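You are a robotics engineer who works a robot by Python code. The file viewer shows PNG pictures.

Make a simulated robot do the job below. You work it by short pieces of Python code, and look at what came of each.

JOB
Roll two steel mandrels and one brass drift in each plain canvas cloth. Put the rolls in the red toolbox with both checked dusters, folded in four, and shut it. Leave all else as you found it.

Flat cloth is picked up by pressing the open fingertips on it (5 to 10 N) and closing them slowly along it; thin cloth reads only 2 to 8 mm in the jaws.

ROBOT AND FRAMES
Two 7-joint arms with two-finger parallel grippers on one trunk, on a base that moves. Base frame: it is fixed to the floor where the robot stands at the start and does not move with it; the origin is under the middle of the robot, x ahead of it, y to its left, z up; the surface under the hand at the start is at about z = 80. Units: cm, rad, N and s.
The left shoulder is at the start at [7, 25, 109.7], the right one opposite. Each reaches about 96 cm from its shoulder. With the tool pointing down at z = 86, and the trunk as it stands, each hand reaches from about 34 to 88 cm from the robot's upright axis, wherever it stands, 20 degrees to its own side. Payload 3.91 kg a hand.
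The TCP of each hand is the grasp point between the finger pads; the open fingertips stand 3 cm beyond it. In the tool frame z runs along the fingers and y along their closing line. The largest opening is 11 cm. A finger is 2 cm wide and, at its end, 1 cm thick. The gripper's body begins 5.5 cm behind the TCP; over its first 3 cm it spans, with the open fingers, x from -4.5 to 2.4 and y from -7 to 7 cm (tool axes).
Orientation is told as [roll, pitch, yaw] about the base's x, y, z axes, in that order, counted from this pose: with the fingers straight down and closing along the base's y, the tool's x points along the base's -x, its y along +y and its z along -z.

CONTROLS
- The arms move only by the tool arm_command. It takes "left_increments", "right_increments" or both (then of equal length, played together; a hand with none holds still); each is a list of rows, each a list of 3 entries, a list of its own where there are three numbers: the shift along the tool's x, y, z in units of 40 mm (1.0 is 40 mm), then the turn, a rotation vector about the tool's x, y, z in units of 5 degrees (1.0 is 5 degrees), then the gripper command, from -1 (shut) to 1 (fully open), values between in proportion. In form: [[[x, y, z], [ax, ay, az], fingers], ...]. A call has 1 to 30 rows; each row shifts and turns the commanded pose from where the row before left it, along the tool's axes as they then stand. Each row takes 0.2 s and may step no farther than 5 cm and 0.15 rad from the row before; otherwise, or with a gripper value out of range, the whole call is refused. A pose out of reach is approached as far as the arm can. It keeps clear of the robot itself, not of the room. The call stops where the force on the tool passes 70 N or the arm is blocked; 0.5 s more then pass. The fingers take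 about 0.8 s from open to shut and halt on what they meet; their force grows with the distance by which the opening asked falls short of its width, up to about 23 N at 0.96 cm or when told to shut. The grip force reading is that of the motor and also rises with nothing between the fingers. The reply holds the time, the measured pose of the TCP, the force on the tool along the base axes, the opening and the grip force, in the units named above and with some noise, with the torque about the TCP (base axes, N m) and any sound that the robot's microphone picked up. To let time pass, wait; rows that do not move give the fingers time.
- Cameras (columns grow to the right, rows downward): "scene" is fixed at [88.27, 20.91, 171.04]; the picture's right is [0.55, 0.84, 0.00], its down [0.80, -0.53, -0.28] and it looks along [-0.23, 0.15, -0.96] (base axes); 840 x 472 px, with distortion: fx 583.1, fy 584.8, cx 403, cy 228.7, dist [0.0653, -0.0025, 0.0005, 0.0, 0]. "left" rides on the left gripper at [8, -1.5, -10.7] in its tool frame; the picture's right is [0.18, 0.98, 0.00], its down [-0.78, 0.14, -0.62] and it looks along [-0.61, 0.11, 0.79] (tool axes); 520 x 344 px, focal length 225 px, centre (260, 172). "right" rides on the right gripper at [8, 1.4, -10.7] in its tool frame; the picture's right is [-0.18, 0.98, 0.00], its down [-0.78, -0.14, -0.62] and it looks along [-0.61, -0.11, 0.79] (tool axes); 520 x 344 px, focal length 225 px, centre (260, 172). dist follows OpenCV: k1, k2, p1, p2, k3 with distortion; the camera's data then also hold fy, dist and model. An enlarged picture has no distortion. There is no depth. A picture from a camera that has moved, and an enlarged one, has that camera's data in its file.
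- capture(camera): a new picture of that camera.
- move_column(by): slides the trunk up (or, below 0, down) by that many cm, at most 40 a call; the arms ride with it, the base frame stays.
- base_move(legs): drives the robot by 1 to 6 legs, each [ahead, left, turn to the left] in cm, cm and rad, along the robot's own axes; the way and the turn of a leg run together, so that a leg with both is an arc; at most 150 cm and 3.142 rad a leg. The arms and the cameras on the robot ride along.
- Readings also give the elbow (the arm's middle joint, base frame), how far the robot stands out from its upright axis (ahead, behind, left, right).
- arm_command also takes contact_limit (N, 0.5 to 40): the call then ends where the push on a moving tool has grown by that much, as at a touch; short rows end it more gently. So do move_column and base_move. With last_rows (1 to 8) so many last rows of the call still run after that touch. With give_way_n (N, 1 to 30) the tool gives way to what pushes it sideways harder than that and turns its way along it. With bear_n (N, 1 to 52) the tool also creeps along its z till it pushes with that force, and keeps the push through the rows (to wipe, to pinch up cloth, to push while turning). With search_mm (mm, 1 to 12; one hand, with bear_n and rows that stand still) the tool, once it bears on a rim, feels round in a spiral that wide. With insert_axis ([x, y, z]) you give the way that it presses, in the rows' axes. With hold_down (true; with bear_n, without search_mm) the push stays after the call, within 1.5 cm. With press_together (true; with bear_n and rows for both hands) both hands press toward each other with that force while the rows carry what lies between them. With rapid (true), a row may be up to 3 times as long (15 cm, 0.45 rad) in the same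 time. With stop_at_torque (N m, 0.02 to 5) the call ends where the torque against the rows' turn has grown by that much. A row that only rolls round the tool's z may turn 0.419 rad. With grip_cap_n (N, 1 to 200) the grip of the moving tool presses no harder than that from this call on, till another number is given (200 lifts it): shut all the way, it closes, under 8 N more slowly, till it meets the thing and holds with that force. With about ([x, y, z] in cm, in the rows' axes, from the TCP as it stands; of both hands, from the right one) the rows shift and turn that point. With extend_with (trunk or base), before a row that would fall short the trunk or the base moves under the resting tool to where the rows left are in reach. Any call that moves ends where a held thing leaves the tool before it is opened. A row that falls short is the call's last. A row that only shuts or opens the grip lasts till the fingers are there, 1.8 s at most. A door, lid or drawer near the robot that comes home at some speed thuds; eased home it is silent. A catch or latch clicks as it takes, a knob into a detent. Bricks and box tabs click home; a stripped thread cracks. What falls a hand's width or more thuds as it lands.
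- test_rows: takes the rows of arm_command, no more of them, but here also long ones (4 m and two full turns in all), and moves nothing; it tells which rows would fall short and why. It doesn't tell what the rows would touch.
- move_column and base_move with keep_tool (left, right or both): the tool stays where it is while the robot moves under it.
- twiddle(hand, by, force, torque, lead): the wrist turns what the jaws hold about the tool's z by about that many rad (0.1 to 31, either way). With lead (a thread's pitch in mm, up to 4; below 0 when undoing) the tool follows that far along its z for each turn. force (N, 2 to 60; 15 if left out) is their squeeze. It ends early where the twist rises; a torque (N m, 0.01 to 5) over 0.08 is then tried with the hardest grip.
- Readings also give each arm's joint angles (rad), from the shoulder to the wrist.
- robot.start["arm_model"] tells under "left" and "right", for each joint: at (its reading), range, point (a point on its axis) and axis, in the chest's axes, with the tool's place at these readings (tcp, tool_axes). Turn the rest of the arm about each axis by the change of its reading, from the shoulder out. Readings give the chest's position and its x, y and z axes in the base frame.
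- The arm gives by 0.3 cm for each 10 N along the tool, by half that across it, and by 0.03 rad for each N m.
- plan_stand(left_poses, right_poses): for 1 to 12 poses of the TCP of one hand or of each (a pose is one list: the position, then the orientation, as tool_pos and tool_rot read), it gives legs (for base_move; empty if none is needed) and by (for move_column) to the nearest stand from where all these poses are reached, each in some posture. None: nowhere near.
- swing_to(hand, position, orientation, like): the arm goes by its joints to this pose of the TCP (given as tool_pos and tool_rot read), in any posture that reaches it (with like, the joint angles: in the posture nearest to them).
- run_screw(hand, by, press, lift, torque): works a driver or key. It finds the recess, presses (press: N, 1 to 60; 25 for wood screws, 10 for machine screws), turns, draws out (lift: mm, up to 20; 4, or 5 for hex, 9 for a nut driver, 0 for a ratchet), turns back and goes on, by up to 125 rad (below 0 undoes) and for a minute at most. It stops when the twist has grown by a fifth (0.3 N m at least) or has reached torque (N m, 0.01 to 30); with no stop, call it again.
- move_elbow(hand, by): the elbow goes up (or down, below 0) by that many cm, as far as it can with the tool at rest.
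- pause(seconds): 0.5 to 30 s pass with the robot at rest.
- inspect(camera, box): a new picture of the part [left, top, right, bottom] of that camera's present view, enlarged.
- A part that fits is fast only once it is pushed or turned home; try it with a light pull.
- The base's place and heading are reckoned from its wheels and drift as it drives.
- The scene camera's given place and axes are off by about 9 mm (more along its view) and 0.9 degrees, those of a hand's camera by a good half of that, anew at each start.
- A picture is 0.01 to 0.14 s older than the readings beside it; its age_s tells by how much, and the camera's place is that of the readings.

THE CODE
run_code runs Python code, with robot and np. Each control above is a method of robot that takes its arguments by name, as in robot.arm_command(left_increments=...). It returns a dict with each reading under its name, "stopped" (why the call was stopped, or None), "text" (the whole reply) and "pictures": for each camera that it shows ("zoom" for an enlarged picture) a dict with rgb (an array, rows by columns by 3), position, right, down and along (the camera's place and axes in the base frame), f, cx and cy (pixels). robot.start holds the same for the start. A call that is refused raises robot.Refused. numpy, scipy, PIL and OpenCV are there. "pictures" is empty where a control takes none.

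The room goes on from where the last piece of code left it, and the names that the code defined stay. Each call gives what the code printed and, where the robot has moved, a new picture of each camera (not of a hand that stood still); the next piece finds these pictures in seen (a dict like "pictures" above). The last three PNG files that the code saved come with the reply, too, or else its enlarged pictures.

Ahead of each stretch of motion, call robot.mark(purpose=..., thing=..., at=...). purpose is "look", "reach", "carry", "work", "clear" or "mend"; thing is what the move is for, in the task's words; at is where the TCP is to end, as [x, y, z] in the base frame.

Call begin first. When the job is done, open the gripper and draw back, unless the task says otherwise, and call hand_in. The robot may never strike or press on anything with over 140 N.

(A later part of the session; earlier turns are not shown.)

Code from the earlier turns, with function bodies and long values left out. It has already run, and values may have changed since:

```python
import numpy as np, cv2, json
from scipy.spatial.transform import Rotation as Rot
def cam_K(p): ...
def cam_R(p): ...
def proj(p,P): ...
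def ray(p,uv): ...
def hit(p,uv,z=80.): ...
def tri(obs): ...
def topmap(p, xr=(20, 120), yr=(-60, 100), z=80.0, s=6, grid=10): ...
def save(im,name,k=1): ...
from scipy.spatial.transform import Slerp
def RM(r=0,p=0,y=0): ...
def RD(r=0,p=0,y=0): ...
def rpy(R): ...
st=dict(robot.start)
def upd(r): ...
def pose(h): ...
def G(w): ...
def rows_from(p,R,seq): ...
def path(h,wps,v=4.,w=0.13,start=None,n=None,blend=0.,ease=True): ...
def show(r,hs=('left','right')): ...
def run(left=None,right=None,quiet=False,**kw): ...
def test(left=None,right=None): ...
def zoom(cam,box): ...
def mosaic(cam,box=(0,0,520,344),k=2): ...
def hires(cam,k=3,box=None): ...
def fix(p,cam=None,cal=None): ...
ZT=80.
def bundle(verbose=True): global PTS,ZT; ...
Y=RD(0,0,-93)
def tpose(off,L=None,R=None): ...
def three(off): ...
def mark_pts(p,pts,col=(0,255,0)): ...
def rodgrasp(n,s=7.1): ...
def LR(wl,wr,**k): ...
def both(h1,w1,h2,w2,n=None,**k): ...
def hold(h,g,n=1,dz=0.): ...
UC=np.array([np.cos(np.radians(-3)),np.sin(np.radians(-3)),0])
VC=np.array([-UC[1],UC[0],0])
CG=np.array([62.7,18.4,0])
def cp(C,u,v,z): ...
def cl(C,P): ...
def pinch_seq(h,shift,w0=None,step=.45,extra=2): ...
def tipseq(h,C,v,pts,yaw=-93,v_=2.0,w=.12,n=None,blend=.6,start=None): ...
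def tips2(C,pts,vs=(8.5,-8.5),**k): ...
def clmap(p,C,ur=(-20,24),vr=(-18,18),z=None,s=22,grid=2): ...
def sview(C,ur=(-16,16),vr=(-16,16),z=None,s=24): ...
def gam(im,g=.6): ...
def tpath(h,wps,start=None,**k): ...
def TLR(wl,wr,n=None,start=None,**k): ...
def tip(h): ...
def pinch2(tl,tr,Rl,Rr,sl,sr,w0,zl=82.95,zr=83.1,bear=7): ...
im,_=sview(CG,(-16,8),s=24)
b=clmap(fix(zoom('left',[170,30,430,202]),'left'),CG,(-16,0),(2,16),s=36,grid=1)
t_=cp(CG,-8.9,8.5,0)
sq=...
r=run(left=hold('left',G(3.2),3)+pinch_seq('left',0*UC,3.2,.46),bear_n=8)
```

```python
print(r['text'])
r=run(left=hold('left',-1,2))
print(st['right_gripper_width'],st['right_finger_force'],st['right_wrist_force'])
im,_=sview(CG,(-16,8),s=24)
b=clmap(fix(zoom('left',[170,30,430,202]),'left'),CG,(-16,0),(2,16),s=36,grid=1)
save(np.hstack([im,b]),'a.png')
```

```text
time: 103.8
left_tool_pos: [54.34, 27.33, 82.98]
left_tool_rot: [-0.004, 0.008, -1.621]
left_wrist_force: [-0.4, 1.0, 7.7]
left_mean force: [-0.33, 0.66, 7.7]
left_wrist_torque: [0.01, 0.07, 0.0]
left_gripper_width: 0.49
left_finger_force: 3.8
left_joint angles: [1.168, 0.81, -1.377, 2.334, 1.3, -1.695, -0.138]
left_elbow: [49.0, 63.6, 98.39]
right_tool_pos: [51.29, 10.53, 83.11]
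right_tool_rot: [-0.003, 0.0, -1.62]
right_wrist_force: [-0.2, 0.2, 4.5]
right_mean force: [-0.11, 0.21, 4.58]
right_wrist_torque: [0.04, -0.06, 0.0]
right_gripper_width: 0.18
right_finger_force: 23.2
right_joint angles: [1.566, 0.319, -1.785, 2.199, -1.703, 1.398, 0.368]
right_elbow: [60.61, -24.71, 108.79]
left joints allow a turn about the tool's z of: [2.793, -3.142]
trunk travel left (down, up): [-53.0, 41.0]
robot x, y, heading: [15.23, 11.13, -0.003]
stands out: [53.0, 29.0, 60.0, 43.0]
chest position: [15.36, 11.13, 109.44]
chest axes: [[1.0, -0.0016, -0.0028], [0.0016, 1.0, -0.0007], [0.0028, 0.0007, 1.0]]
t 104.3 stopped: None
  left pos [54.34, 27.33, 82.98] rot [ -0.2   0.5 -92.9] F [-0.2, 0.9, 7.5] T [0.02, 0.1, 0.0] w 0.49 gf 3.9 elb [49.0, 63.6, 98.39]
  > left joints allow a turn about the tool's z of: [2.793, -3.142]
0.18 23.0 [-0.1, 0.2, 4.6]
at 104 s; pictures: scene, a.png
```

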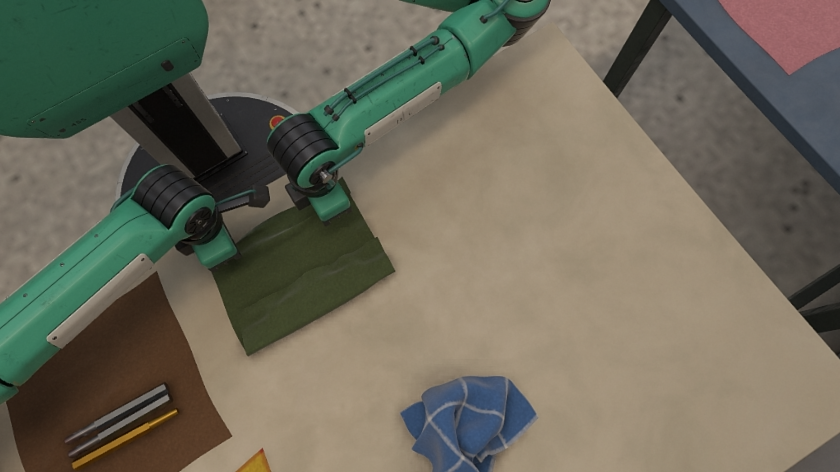

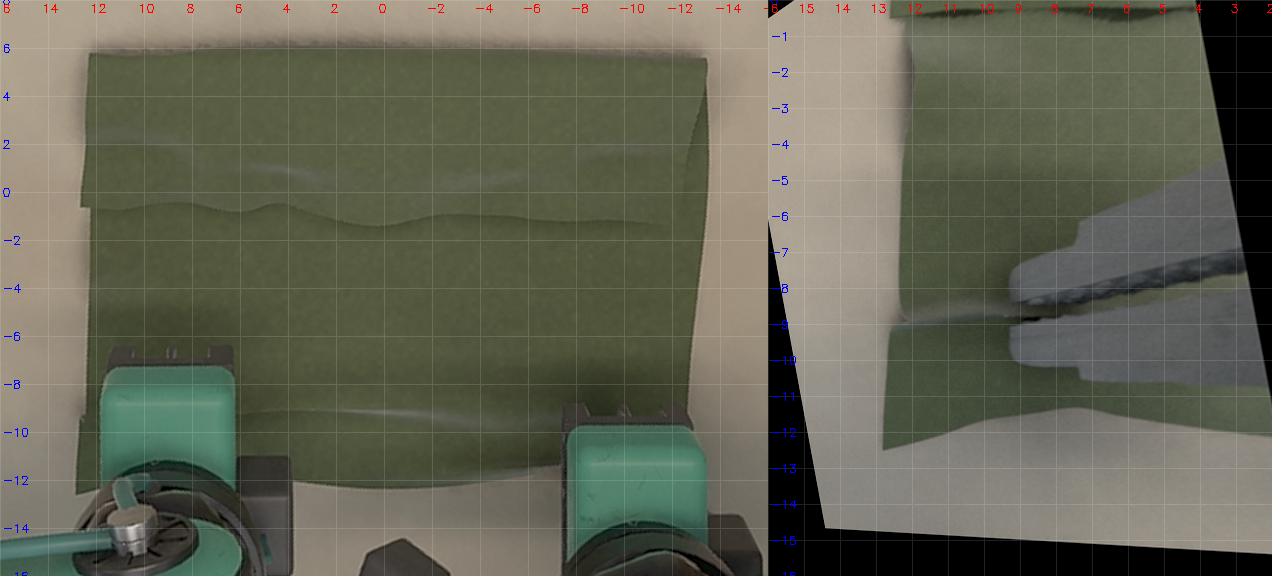

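```python
r=run(left=hold('left',G(.85),1,.03)+hold('left',-1,3,.08))
save(gam(zoom('left',[200,80,320,160])['rgb']),'a.png')
```

```text
t 105.5 stopped: None
  left pos [54.36, 27.32, 82.97] rot [  0.2   0.1 -92.9] F [0.8, -0.4, 7.5] T [0.0, 0.06, 0.01] w 0.18 gf 22.2 elb [48.8, 63.71, 98.41]
  > left joints allow a turn about the tool's z of: [2.793, -3.142]
at 106 s; pictures: scene, left, a.png
```

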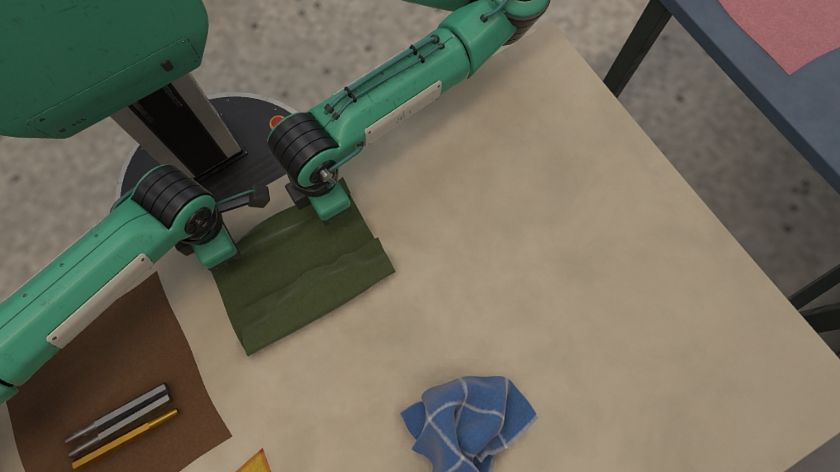

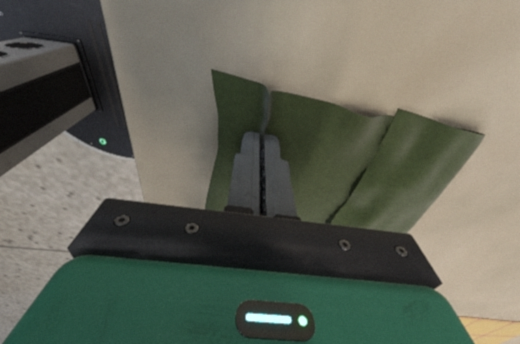

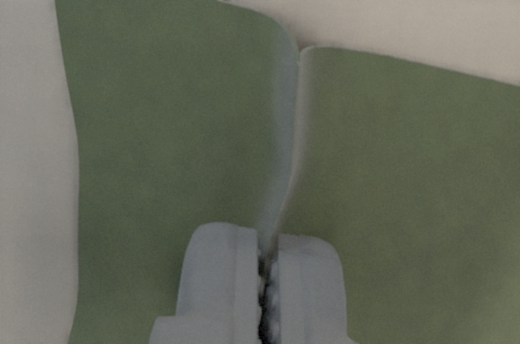

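```python
def arc_pts(C,v,u0,piv,z0,far,hb=1.65,slack=.25,hend=.3):
    """tip waypoints for taking the long end, pinched at u0, over a bundle whose top runs from piv to far"""
    Lf=piv-u0-slack;pts=[]
    for a in (12,35,60,85):
        a=np.radians(a);pts.append((piv-Lf*np.cos(a)*.985,Lf*np.sin(a)*.97))
    L2=Lf-1.85
    for a in (110,135,158):
        a=np.radians(a);pts.append((piv-L2*np.cos(a),hb+L2*np.sin(a)))
    L3=L2+slack-(far-piv)
    pts.append((far+L3*.99,hb+.3));pts.append((far+np.sqrt(L3**2-(hb-hend)**2),hend))
    return [cp(C,u,v,z0+z) for u,z in pts]
ul=cl(CG,tip('left'))[0];ur=cl(CG,tip('right'))[0];print(ul,ur)
al=arc_pts(CG,8.4,ul[0],.95,79.97,5.4);ar=arc_pts(CG,-8.4,ur[0],.95,80.1,5.4)
print(cl(CG,al),cl(CG,ar))
def lockstep(al,ar,Rl,Rr,sub=2,g=-1):
    out={}
    for h,a,R in (('left',al,Rl),('right',ar,Rr)):
        P=np.array([tip(h)]+list(a));t=np.arange(len(P));tt=np.arange(1,(len(P)-1)*sub+1)/sub
        from scipy.interpolate import PchipInterpolator as PC
        Q=PC(t,P)(tt)
        Rs=R if isinstance(R,list) else [R]*len(a)
        sl=Slerp(t,Rot.from_matrix(np.array([pose(h)[1]]+Rs)))
        out[h]=[(q-3*M[:,2],M,g) for q,M in zip(Q,sl(tt).as_matrix())]
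    return out
m=lockstep(al,ar,Y,Y)
t=test(**m)
if 'every row' in t['text']:
    robot.mark(purpose='work',thing='wrap the long end of the green cloth over the rods',at=m['left'][-1][0].tolist())
    r=run(**m)
    im,_=sview(CG,(-6,18),z=ZT+1.);save(im,'a.png')
```

```text
[-8.79  8.48] [-10.99  -8.47]
[[-8.19  8.4 ]
 [-6.71  8.4 ]
 [-3.72  8.4 ]
 [ 0.14  8.4 ]
 [ 3.56  8.4 ]
 [ 6.35  8.4 ]
 [ 8.03  8.4 ]
 [ 8.81  8.4 ]
 [ 8.56  8.4 ]] [[-10.31  -8.4 ]
 [ -8.48  -8.4 ]
 [ -4.81  -8.4 ]
 [ -0.05  -8.4 ]
 [  4.32  -8.4 ]
 [  7.91  -8.4 ]
 [ 10.07  -8.4 ]
 [ 10.98  -8.4 ]
 [ 10.88  -8.4 ]]
TEST 18 rows: every row is in reach
t 109.5 stopped: None
  left pos [71.63, 26.36, 83.03] rot [ -0.3   0.1 -92.9] F [0.6, -0.4, 1.0] T [-0.05, 0.05, 0.01] w 0.16 gf 22.3 elb [53.78, 58.89, 100.79]
  right pos [73.05, 9.38, 83.25] rot [  0.3  -0.3 -93.3] F [-0.2, 0.4, 0.6] T [0.06, -0.02, 0.0] w 0.18 gf 23.3 elb [60.5, -25.1, 108.39]
  > left joints allow a turn about the tool's z of: [2.443, -3.665]
  > right joints allow a turn about the tool's z of: [3.142, -2.618]
at 110 s; pictures: scene, right, left, a.png
```

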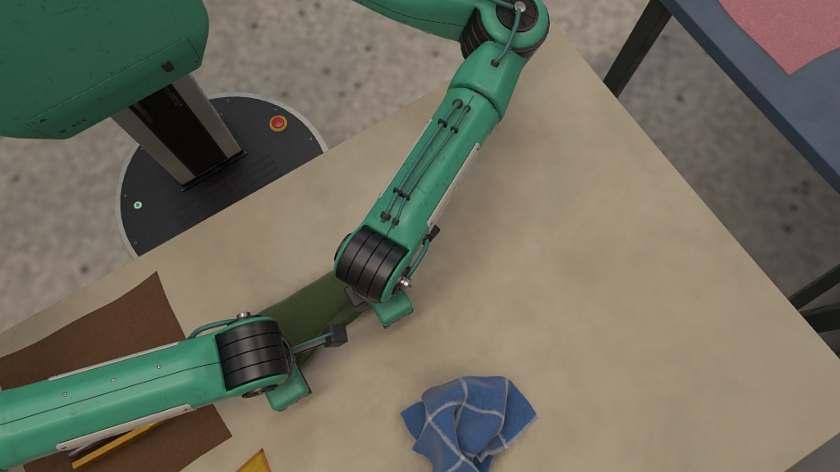

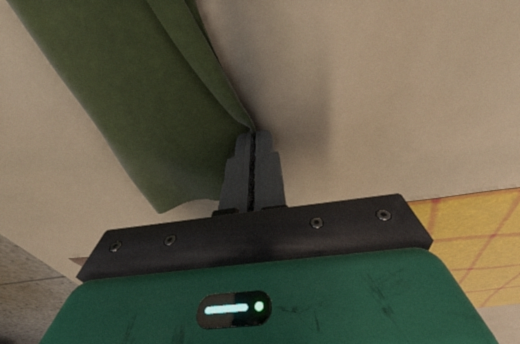

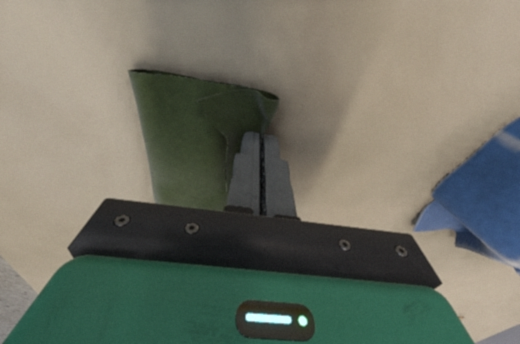

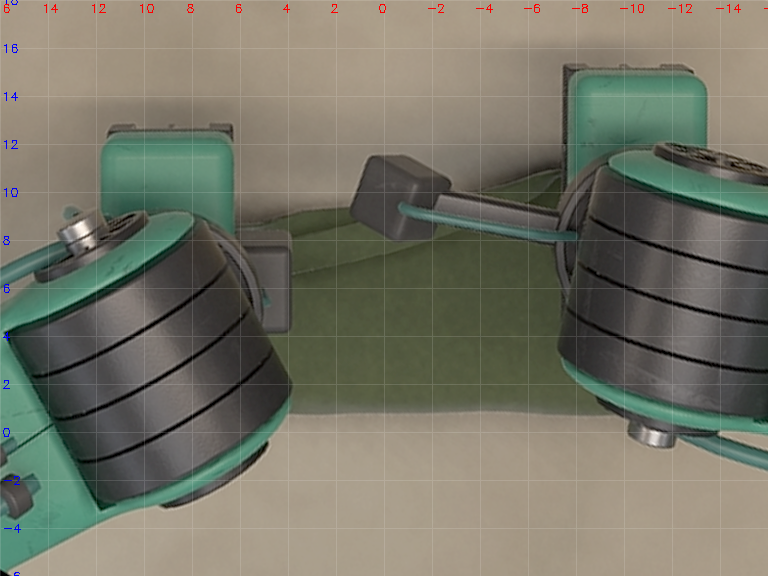

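```python
ul=cl(CG,tip('left'))[0][0];ur=cl(CG,tip('right'))[0][0]
a=dict(left=[(cp(CG,ul+.1,8.4,83.2),Y,G(.9)),(cp(CG,ul+.4,8.4,83.25),Y,G(1.4))],right=[(cp(CG,ur+.1,-8.4,83.35),Y,G(.9)),(cp(CG,ur+.4,-8.4,83.38),Y,G(1.4))])
b=TLR([(cp(CG,ul+7.2,8.4,80.25),Y,None)],[(cp(CG,ur+5.5,-8.4,80.38),Y,None)],v=1.,start={h:a[h][-1] for h in a})
m={h:a[h]+b[h] for h in a}
robot.mark(purpose='work',thing='smooth out the loose end of the green cloth',at=m['left'][-1][0].tolist())
r=run(**m,quiet=True)
pl,_=pose('left');pr,_=pose('right')
m=LR([(pl+[0,1,3],Y,None),([69,39,91],Y,G(3.3))],[(pr+[0,0,3],Y,None),(cp(CG,7,-2,87.5),Y,G(7.2)),(cp(CG,3.5,0,86.3),Y,None)],v=2.5,blend=.7)
t=test(**m)
if 'every row' in t['text']:
    robot.mark(purpose='reach',thing='green roll',at=cp(CG,3.5,0,83.2).tolist())
    r=run(**m)
    im,_=sview(CG,(-6,18),z=ZT+.5);save(im,'a.png')
```

```text
TEST 9 rows: every row is in reach
t 114.1 stopped: None
  left pos [69.11, 38.98, 90.98] rot [ -0.1   0.3 -93.5] F [0.2, -0.2, -0.1] T [0.01, 0.02, -0.01] w 3.11 gf 0.1 elb [46.21, 67.69, 105.09]
  right pos [66.28, 18.35, 86.26] rot [  0.    0.1 -93.2] F [-0.2, -0.3, -0.2] T [0.06, -0.05, 0.0] w 7.22 gf 0.0 elb [61.79, -18.4, 110.0]
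  > left joints allow a turn about the tool's z of: [2.269, -3.665]
  > right joints allow a turn about the tool's z of: [2.967, -2.967]
at 114 s; pictures: scene, right, left, a.png
```

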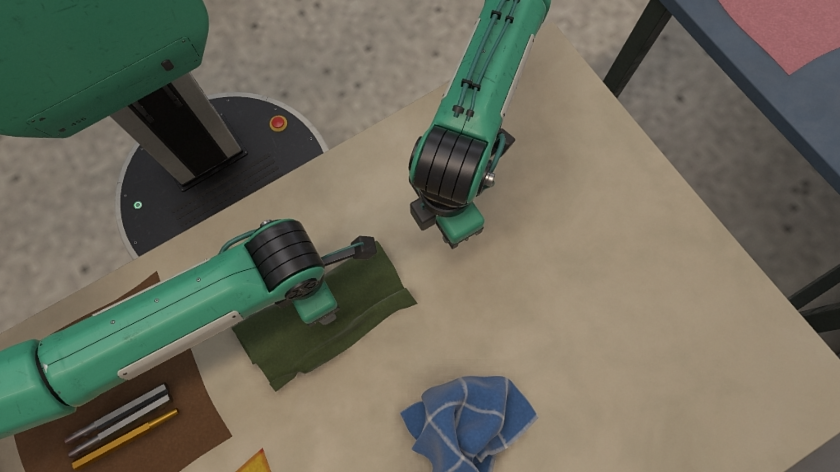

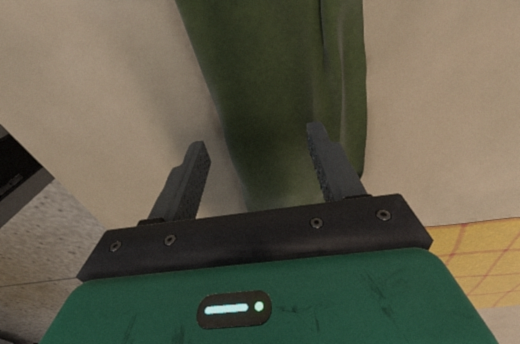

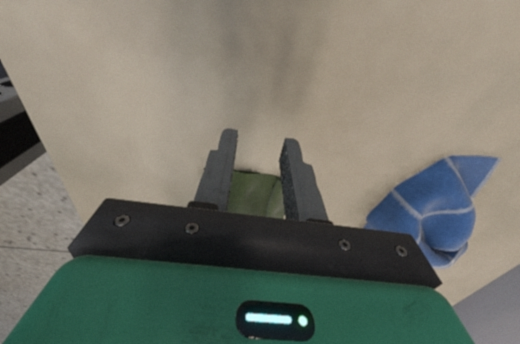

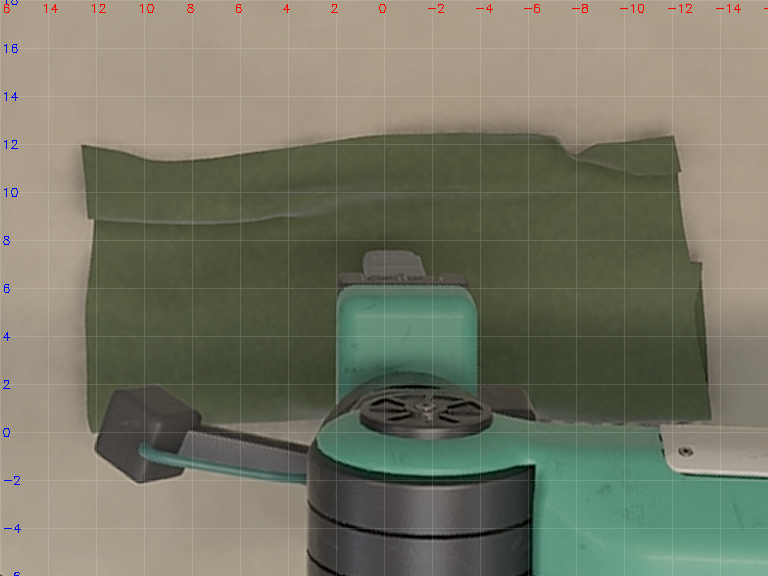

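```python
r=run(right=path('right',[(cp(CG,3.65,-.1,84.5),Y,G(7.6))],n=2),quiet=True)
r=run(right=path('right',[(cp(CG,3.65,-.1,83.22),Y,G(7.6))],n=4,ease=False),contact_limit=4)
p,R=pose('right')
r=run(right=[(p+[-.03*i,0,.02],R,G(w)) for i,w in enumerate((6.6,5.8,5.0,4.2,3.4,2.6))]+[(p+[-.2,0,.02],R,-1)]*3)
save(gam(np.hstack([zoom('left',[200,130,320,210])['rgb'],zoom('right',[130,0,390,172])['rgb']])),'a.png')
```

```text
t 116.1 stopped: None
  right pos [66.31, 18.14, 83.25] rot [ -0.2   0.  -93.2] F [0.0, 0.2, 0.0] T [-0.03, 0.0, 0.0] w 7.61 gf 0.1 elb [61.81, -18.39, 108.29]
  > right joints allow a turn about the tool's z of: [2.967, -2.967]
t 123.5 stopped: None
  right pos [66.13, 18.12, 83.26] rot [  0.    0.5 -92.7] F [1.0, 0.1, -0.3] T [-0.01, 0.01, 0.0] w 4.63 gf 22.2 elb [61.79, -18.6, 108.32]
  > right joints allow a turn about the tool's z of: [2.967, -2.967]
at 124 s; pictures: scene, right, a.png
```

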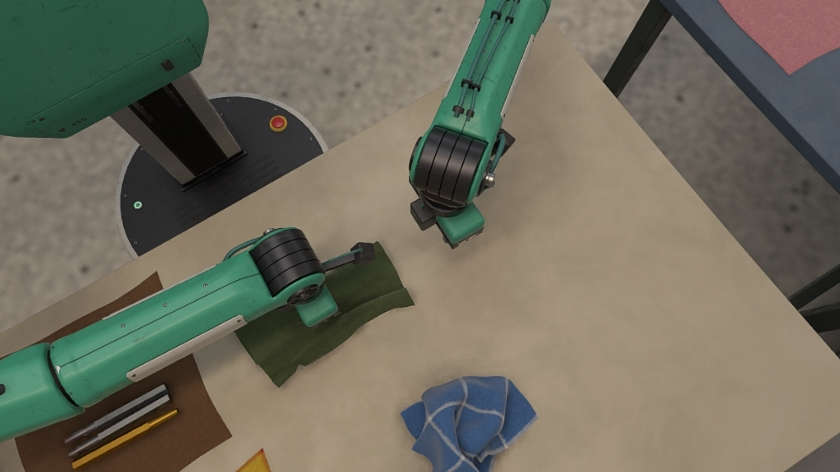

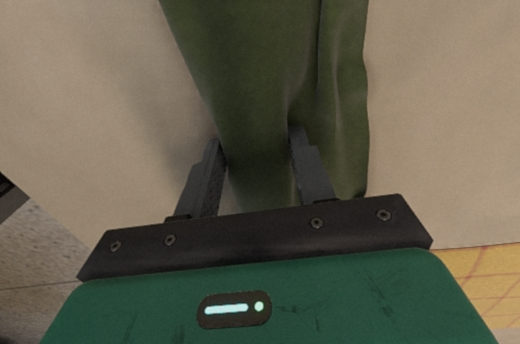

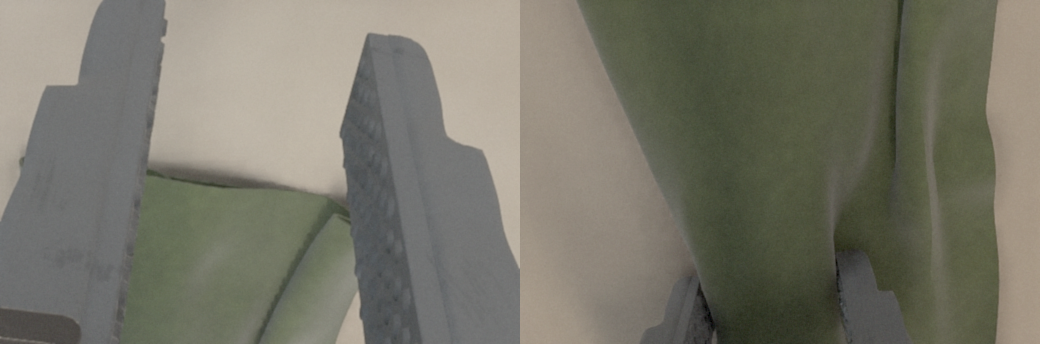

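```python
robot.mark(purpose='work',thing='roll the loose end of the green cloth under the bundle',at=cp(CG,8,0,83.4).tolist())
r=run(right=path('right',[(cp(CG,3.4,-.1,86),Y,-1),(cp(CG,1.0,-.1,90.8),Y,-1)],v=1.6,blend=.8))
save(gam(np.hstack([zoom('left',[130,60,390,232])['rgb'],zoom('right',[130,0,390,172])['rgb']])),'a.png')
save(gam(zoom('scene',[190,190,430,390])['rgb']),'b.png')
```

```text
t 124.8 stopped: stopped in row 5 (right hand): the held thing left the tool; the commanded pose is now the measured one
  right pos [64.75, 18.23, 88.77] rot [  0.   -0.3 -93.2] F [-0.1, -0.2, -0.1] T [0.03, -0.01, 0.0] w 0.0 gf 17.8 elb [61.79, -18.59, 111.29]
  > right joints allow a turn about the tool's z of: [2.967, -2.967]
  > stopped in row 5 (right hand): the held thing left the tool; the commanded pose is now the measured one
at 125 s; pictures: scene, right, a.png, b.png
```

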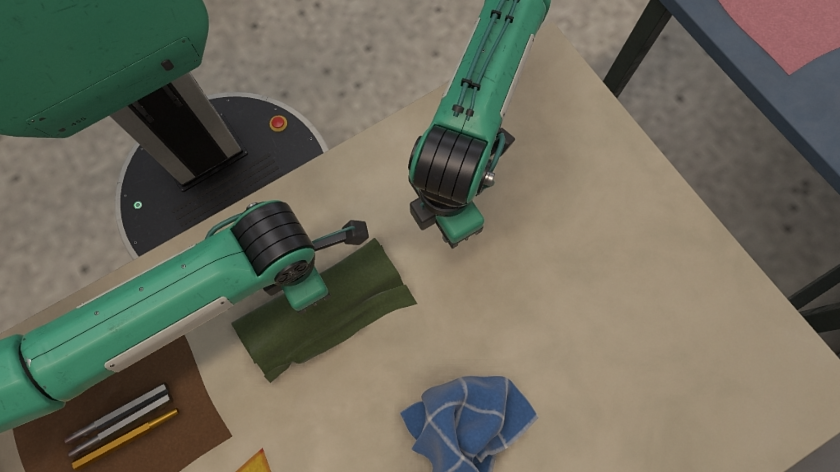

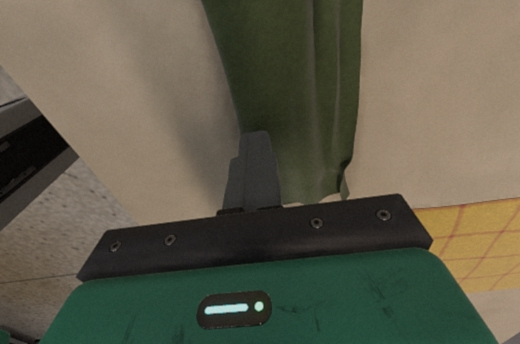

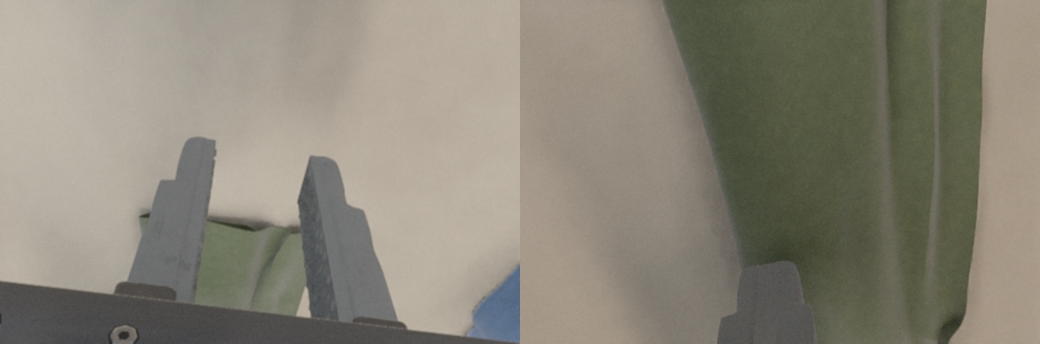

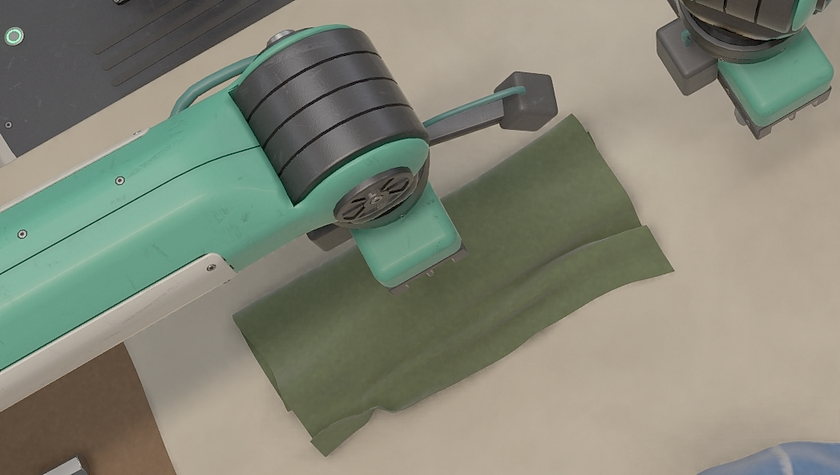

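```python
im,_=sview(CG,(-6,16),z=ZT+.4,s=30);save(im,'a.png')
save(gam(np.hstack([zoom('scene',[355,225,435,315])['rgb'],zoom('scene',[215,305,305,395])['rgb']])),'b.png')
```

```text
at 125 s; pictures: a.png, b.png
```

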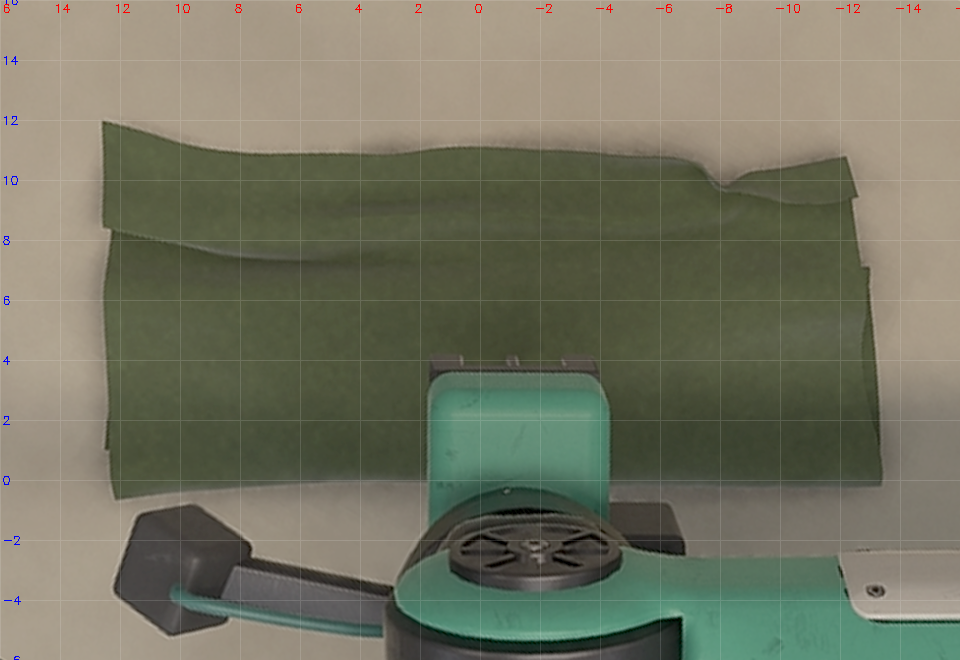

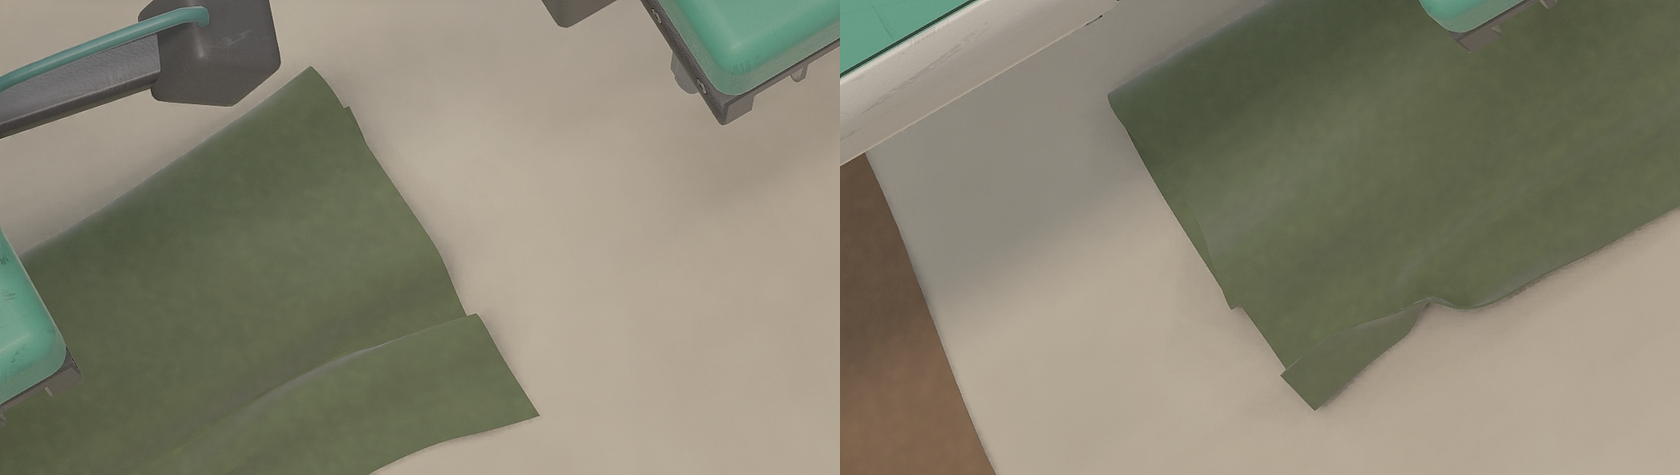

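```python
YE=RD(1.3,0,-93)
m=LR([(cp(CG,3.1,11.5,87.5),YE,G(8.3)),(cp(CG,3.1,10.3,85.3),YE,None)],[(cp(CG,3.3,-9.5,87.5),YE,G(8.5)),(cp(CG,3.4,-10.9,85.4),YE,None)],v=2.5,blend=.6)
t=test(**m)
if 'every row' in t['text']:
    robot.mark(purpose='mend',thing='green roll, which slid out: take it by its two empty ends',at=cp(CG,3.1,10.3,83).tolist())
    r=run(**m)
    save(gam(np.hstack([zoom('left',[130,20,390,192])['rgb'],zoom('right',[130,20,390,192])['rgb']])),'a.png',1.4)
```

```text
TEST 7 rows: every row is in reach
t 126.6 stopped: None
  left pos [66.37, 28.51, 85.31] rot [  1.3  -0.1 -92.8] F [0.3, 0.1, 0.0] T [-0.01, 0.03, -0.01] w 8.33 gf 0.0 elb [51.0, 62.39, 101.2]
  right pos [65.52, 7.28, 85.4] rot [  1.5   0.1 -93.1] F [0.1, 0.0, 0.0] T [0.0, 0.01, 0.0] w 8.48 gf 0.0 elb [59.1, -29.11, 109.71]
  > left joints allow a turn about the tool's z of: [2.618, -3.491]
  > right joints allow a turn about the tool's z of: [2.967, -2.967]
at 127 s; pictures: scene, right, left, a.png
```

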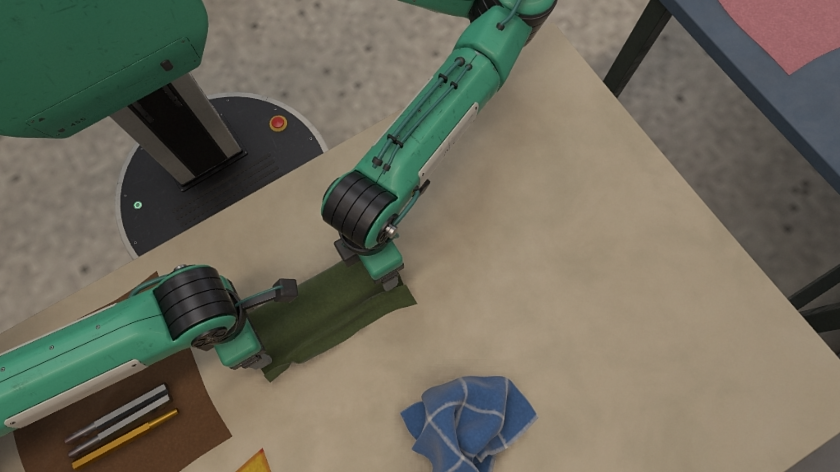

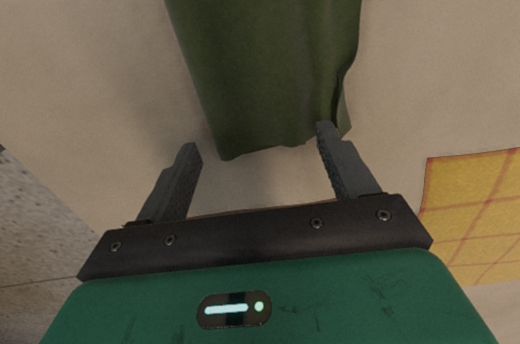

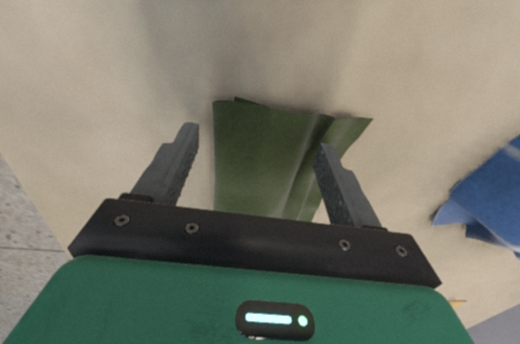

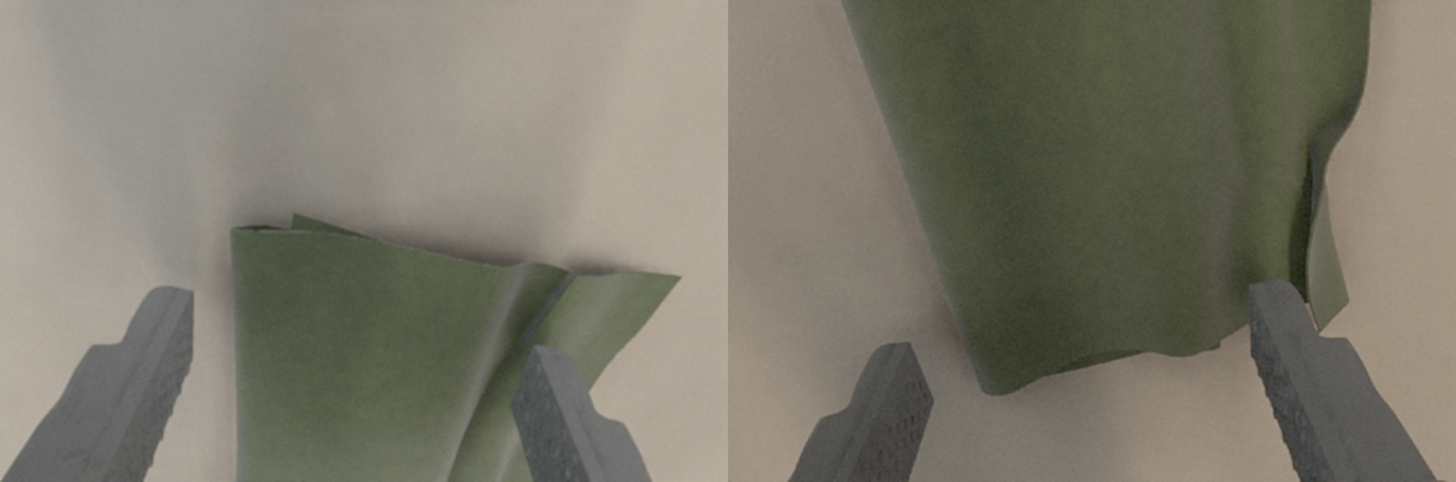

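```python
r=run(**LR([(cp(CG,3.1,10.3,83.05),YE,None)],[(cp(CG,3.4,-10.9,83.2),YE,None)],n=4),quiet=True)
l=hold('left',G(8.3),2)+pinch_seq('left',-.85*VC,8.3,1.2,3);r_=hold('right',G(8.5),2)+pinch_seq('right',.85*VC,8.39,1.2,3)
r=run(left=l,right=r_,bear_n=4)
save(gam(np.hstack([zoom('left',[170,60,350,180])['rgb'],zoom('right',[150,20,390,180])['rgb']])),'a.png',1.4)
```

```text
t 130.7 stopped: None
  left pos [66.26, 27.63, 82.96] rot [  1.7   0.  -93.1] F [0.9, 0.2, 5.0] T [-0.09, -0.03, 0.0] w 0.43 gf 23.0 elb [51.31, 61.78, 100.3]
  right pos [65.57, 8.21, 83.08] rot [  1.2   0.  -93.1] F [0.8, 0.1, 4.3] T [-0.01, -0.08, 0.0] w 0.41 gf 22.9 elb [59.52, -28.0, 108.2]
  > left joints allow a turn about the tool's z of: [2.618, -3.491]
  > right joints allow a turn about the tool's z of: [3.142, -2.967]
at 131 s; pictures: scene, right, left, a.png
```

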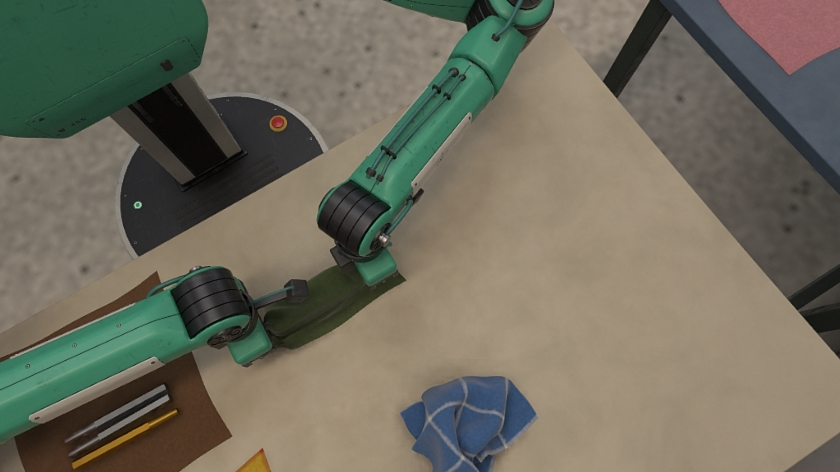

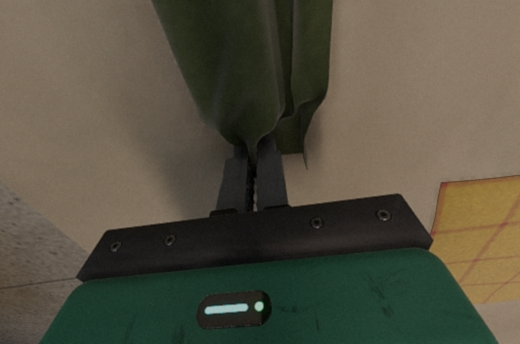

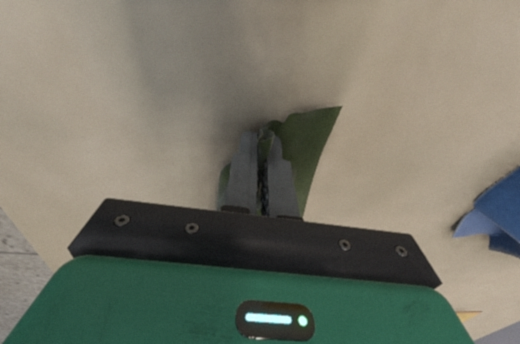

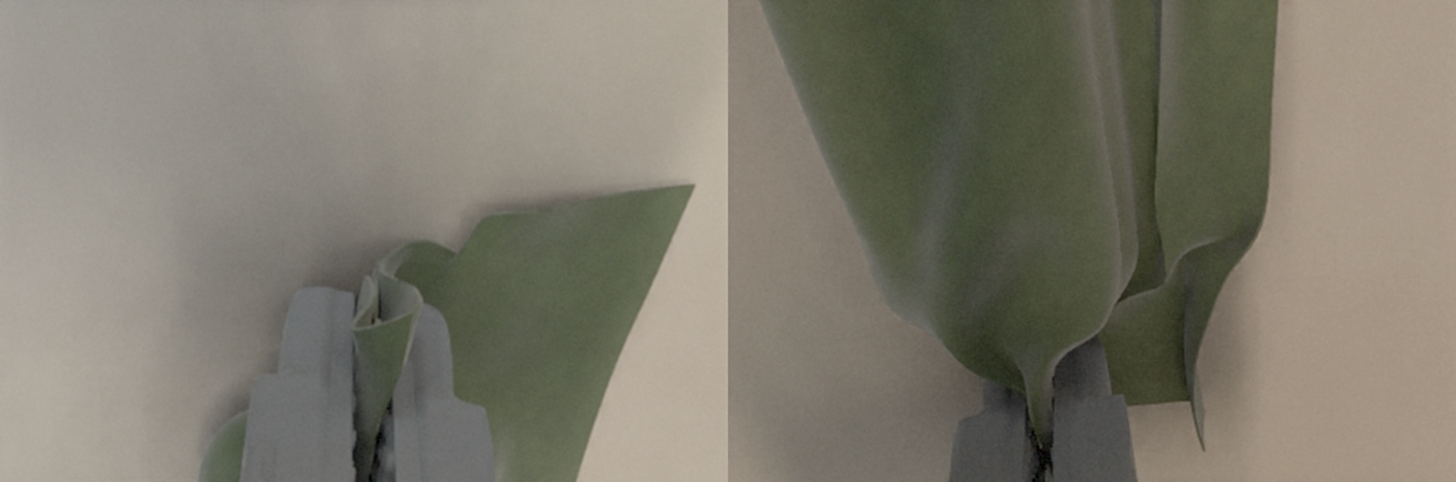

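```python
robot.mark(purpose='work',thing='roll the loose end of the green cloth under the bundle',at=cp(CG,8,9.2,83.6).tolist())
pl,_=pose('left');pr,_=pose('right')
r=run(**LR([(pl+[0,0,2.8]-.2*VC,Y,-1)],[(pr+[0,0,2.7]+.2*VC,Y,-1)],n=5))
save(gam(np.hstack([zoom('left',[170,60,350,180])['rgb'],zoom('right',[130,0,410,185])['rgb']])),'a.png',1.4)
```

```text
t 132.5 stopped: None
  left pos [66.3, 27.43, 85.59] rot [ -0.3   0.4 -93.2] F [0.2, -0.1, -3.0] T [0.03, 0.01, -0.01] w 0.41 gf 23.2 elb [52.0, 61.39, 101.38]
  right pos [65.61, 8.35, 85.64] rot [ -0.1  -0.1 -92.6] F [-0.2, 0.3, -2.9] T [-0.04, -0.02, 0.0] w 0.4 gf 23.0 elb [59.5, -27.97, 109.48]
  > left joints allow a turn about the tool's z of: [2.618, -3.491]
  > right joints allow a turn about the tool's z of: [2.967, -2.793]
at 132 s; pictures: scene, right, left, a.png
```

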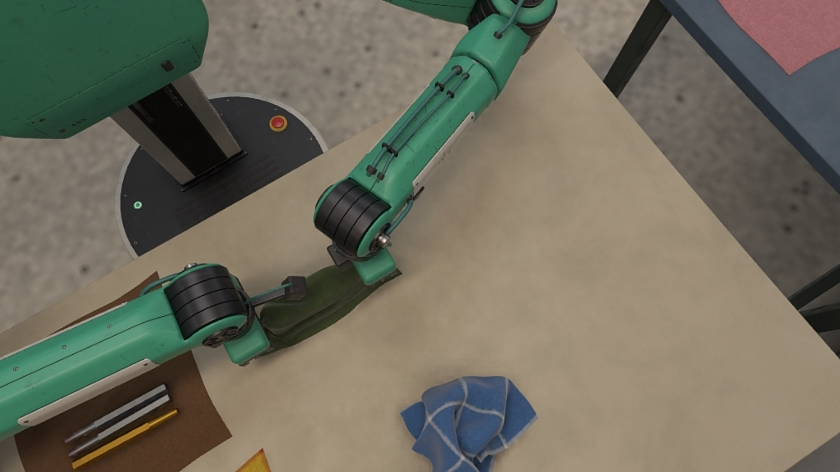

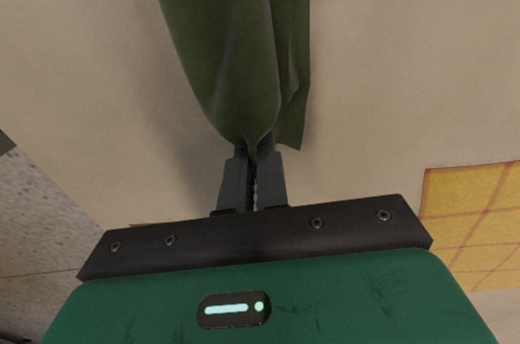

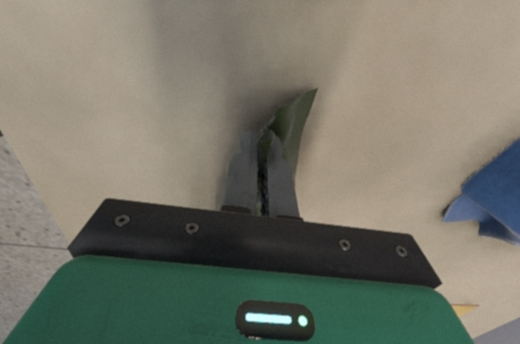

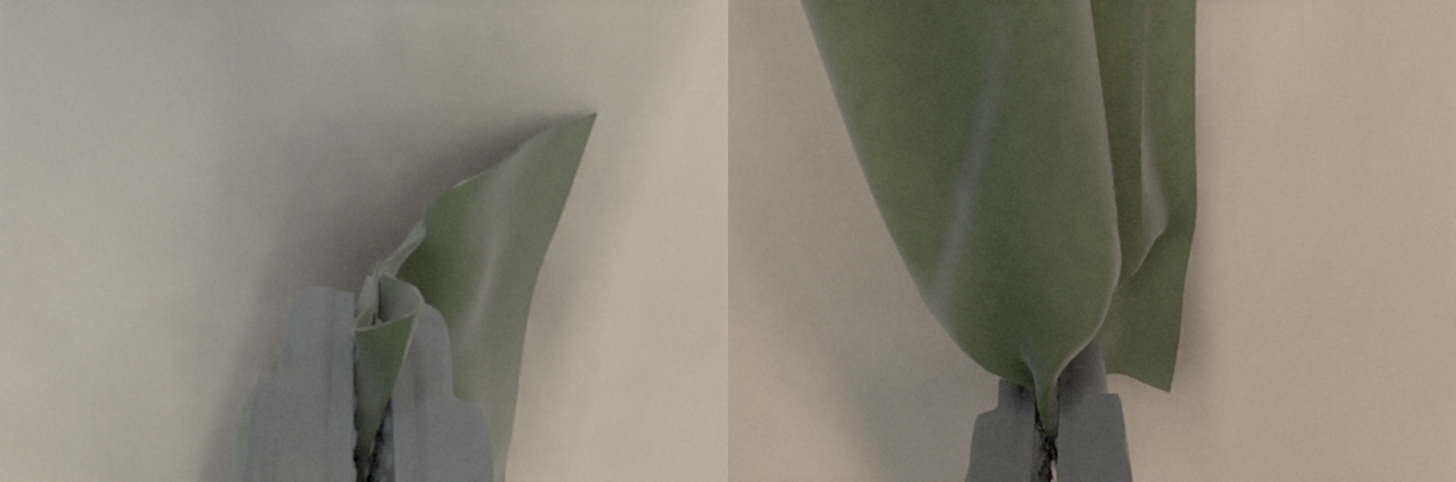

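```python
pl,_=pose('left');pr,_=pose('right')
UB=np.array([np.cos(np.radians(-2)),np.sin(np.radians(-2)),0]);VB=np.array([-UB[1],UB[0],0]);YB=RD(0,0,-92)
half=np.linalg.norm((pl-pr)[:2])/2;print(half)
def pair(c,z,dz=.08): 
    c=np.array([c[0],c[1],z]);return c+half*VB,c-half*VB+[0,0,dz]
def pairpath(pts,**k):
    L=[(pair(p,p[2])[0],YB,None) for p in pts];R=[(pair(p,p[2])[1],YB,None) for p in pts]
    return LR(L,R,**k)
off=np.array([0,-27,0])
print(tpose(off,L=[(pair(p,p[2])[0],YB) for p in [(62,-20,100.5),(61.5,-48.5,100.5),(61.5,-48.5,90.5),(70,-48.8,83.5)]],R=[(pair(p,p[2])[1],YB) for p in [(62,-20,100.5),(61.5,-48.5,100.5),(61.5,-48.5,90.5),(70,-48.8,83.5)]]))
m=pairpath([(65,16,92),(62.5,7,100.5)],v=2.5,blend=1)
t=test(**m)
if 'every row' in t['text']:
    robot.mark(purpose='carry',thing='green roll to the red toolbox',at=[70,-39.3,83.6])
    r=run(**m)
    save(gam(np.hstack([zoom('left',[170,60,350,180])['rgb'],zoom('right',[130,0,410,185])['rgb']])),'a.png',1.2)
    save(gam(zoom('scene',[60,220,300,400])['rgb']),'b.png')
```

```text
9.5462361692973
every row is in reach
TEST 9 rows: every row is in reach
t 135.2 stopped: None
  left pos [62.87, 16.57, 100.5] rot [ -0.1   0.1 -91.8] F [0.0, -0.4, -2.7] T [0.01, 0.0, 0.0] w 0.41 gf 23.1 elb [58.52, 52.6, 112.2]
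  right pos [62.08, -2.55, 100.55] rot [  0.   -0.2 -92.1] F [0.1, 0.5, -2.9] T [-0.06, -0.01, 0.0] w 0.4 gf 23.2 elb [53.01, -38.41, 116.4]
  > left joints allow a turn about the tool's z of: [2.793, -3.142]
  > right joints allow a turn about the tool's z of: [3.491, -2.793]
at 135 s; pictures: scene, right, left, a.png, b.png
```

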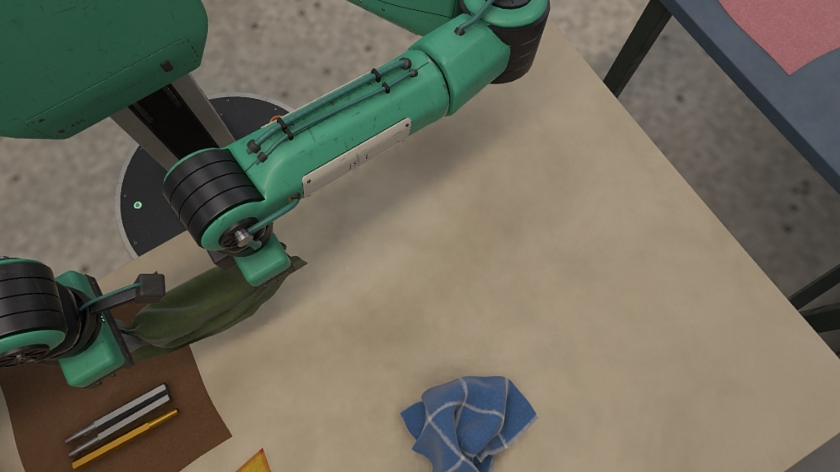

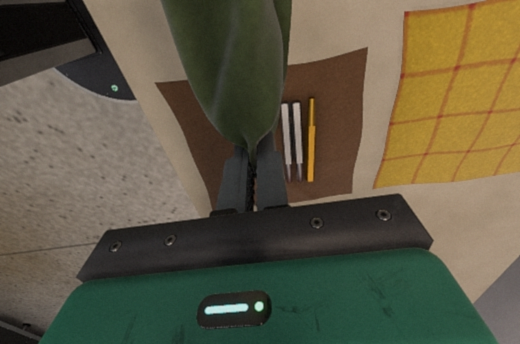

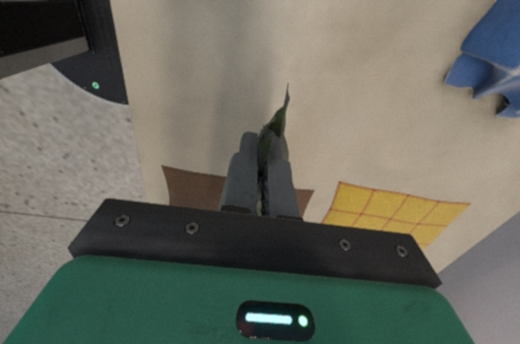

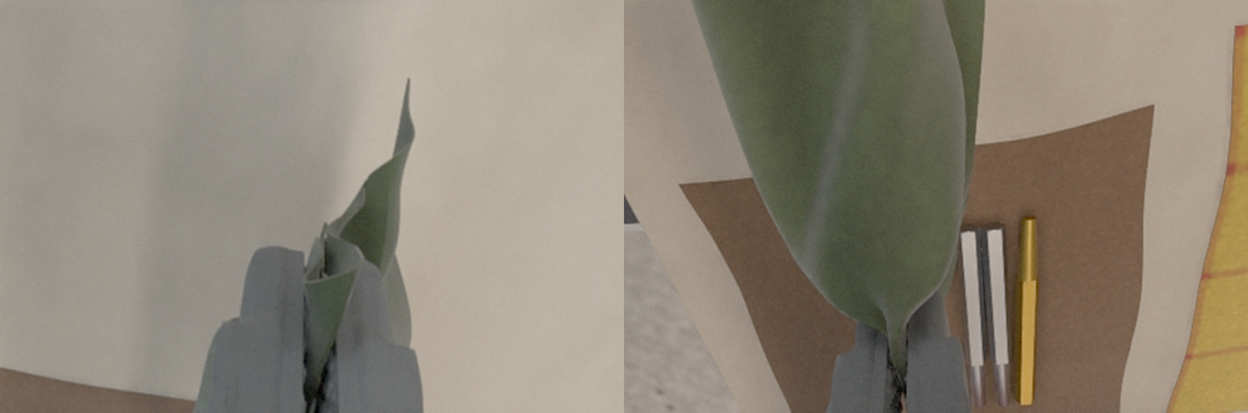

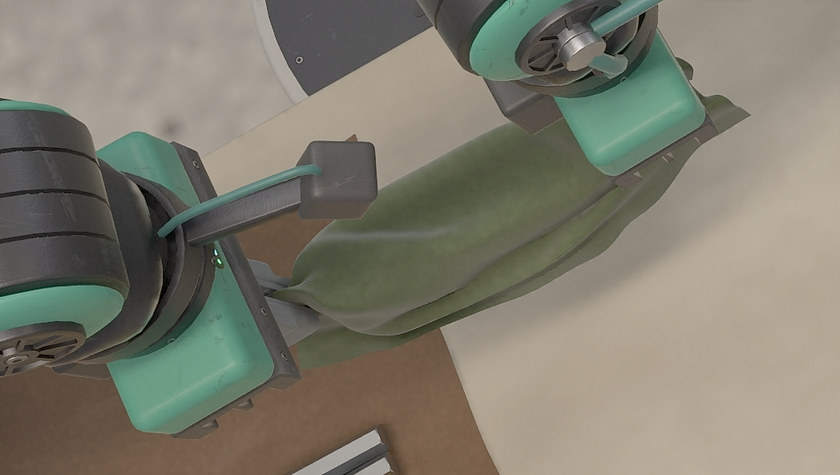

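```python
r=upd(robot.base_move(legs=[[0,-27,0]]));show(r);print(st['robot x, y, heading'])
if st['left_wrist_force'][2]<-2 and st['right_wrist_force'][2]<-2:
    m=pairpath([(61.8,-48.5,100.3),(61.8,-48.8,96)],v=3,blend=1)
    t=test(**m)
    if 'every row' in t['text']: r=run(**m)
```

```text
t 137.5 stopped: None
  left pos [62.8, -10.53, 100.51] rot [ -0.2  -0.1 -91.8] F [0.1, -0.5, -2.8] T [0.01, 0.01, -0.02] w 0.41 gf 23.2 elb [58.41, 25.69, 112.19]
  right pos [62.04, -29.7, 100.53] rot [  0.   -0.1 -92.1] F [-0.1, 0.4, -2.9] T [-0.05, -0.03, 0.0] w 0.4 gf 23.2 elb [52.89, -65.41, 116.4]
[14.59, -16.25, 0.004]
TEST 12 rows: every row is in reach
t 141.1 stopped: None
  left pos [62.1, -39.28, 96.0] rot [ -0.1   0.  -91.8] F [0.2, -0.3, -2.8] T [0.03, 0.03, -0.01] w 0.41 gf 23.3 elb [60.5, -2.11, 111.6]
  right pos [61.45, -58.23, 96.09] rot [  0.1  -0.1 -92.1] F [-0.1, 0.3, -3.1] T [-0.05, -0.03, 0.0] w 0.4 gf 22.8 elb [31.6, -79.9, 110.7]
  > left joints allow a turn about the tool's z of: [2.967, -2.967]
  > right joints allow a turn about the tool's z of: [3.84, -2.094]
at 141 s; pictures: scene, right, left
```

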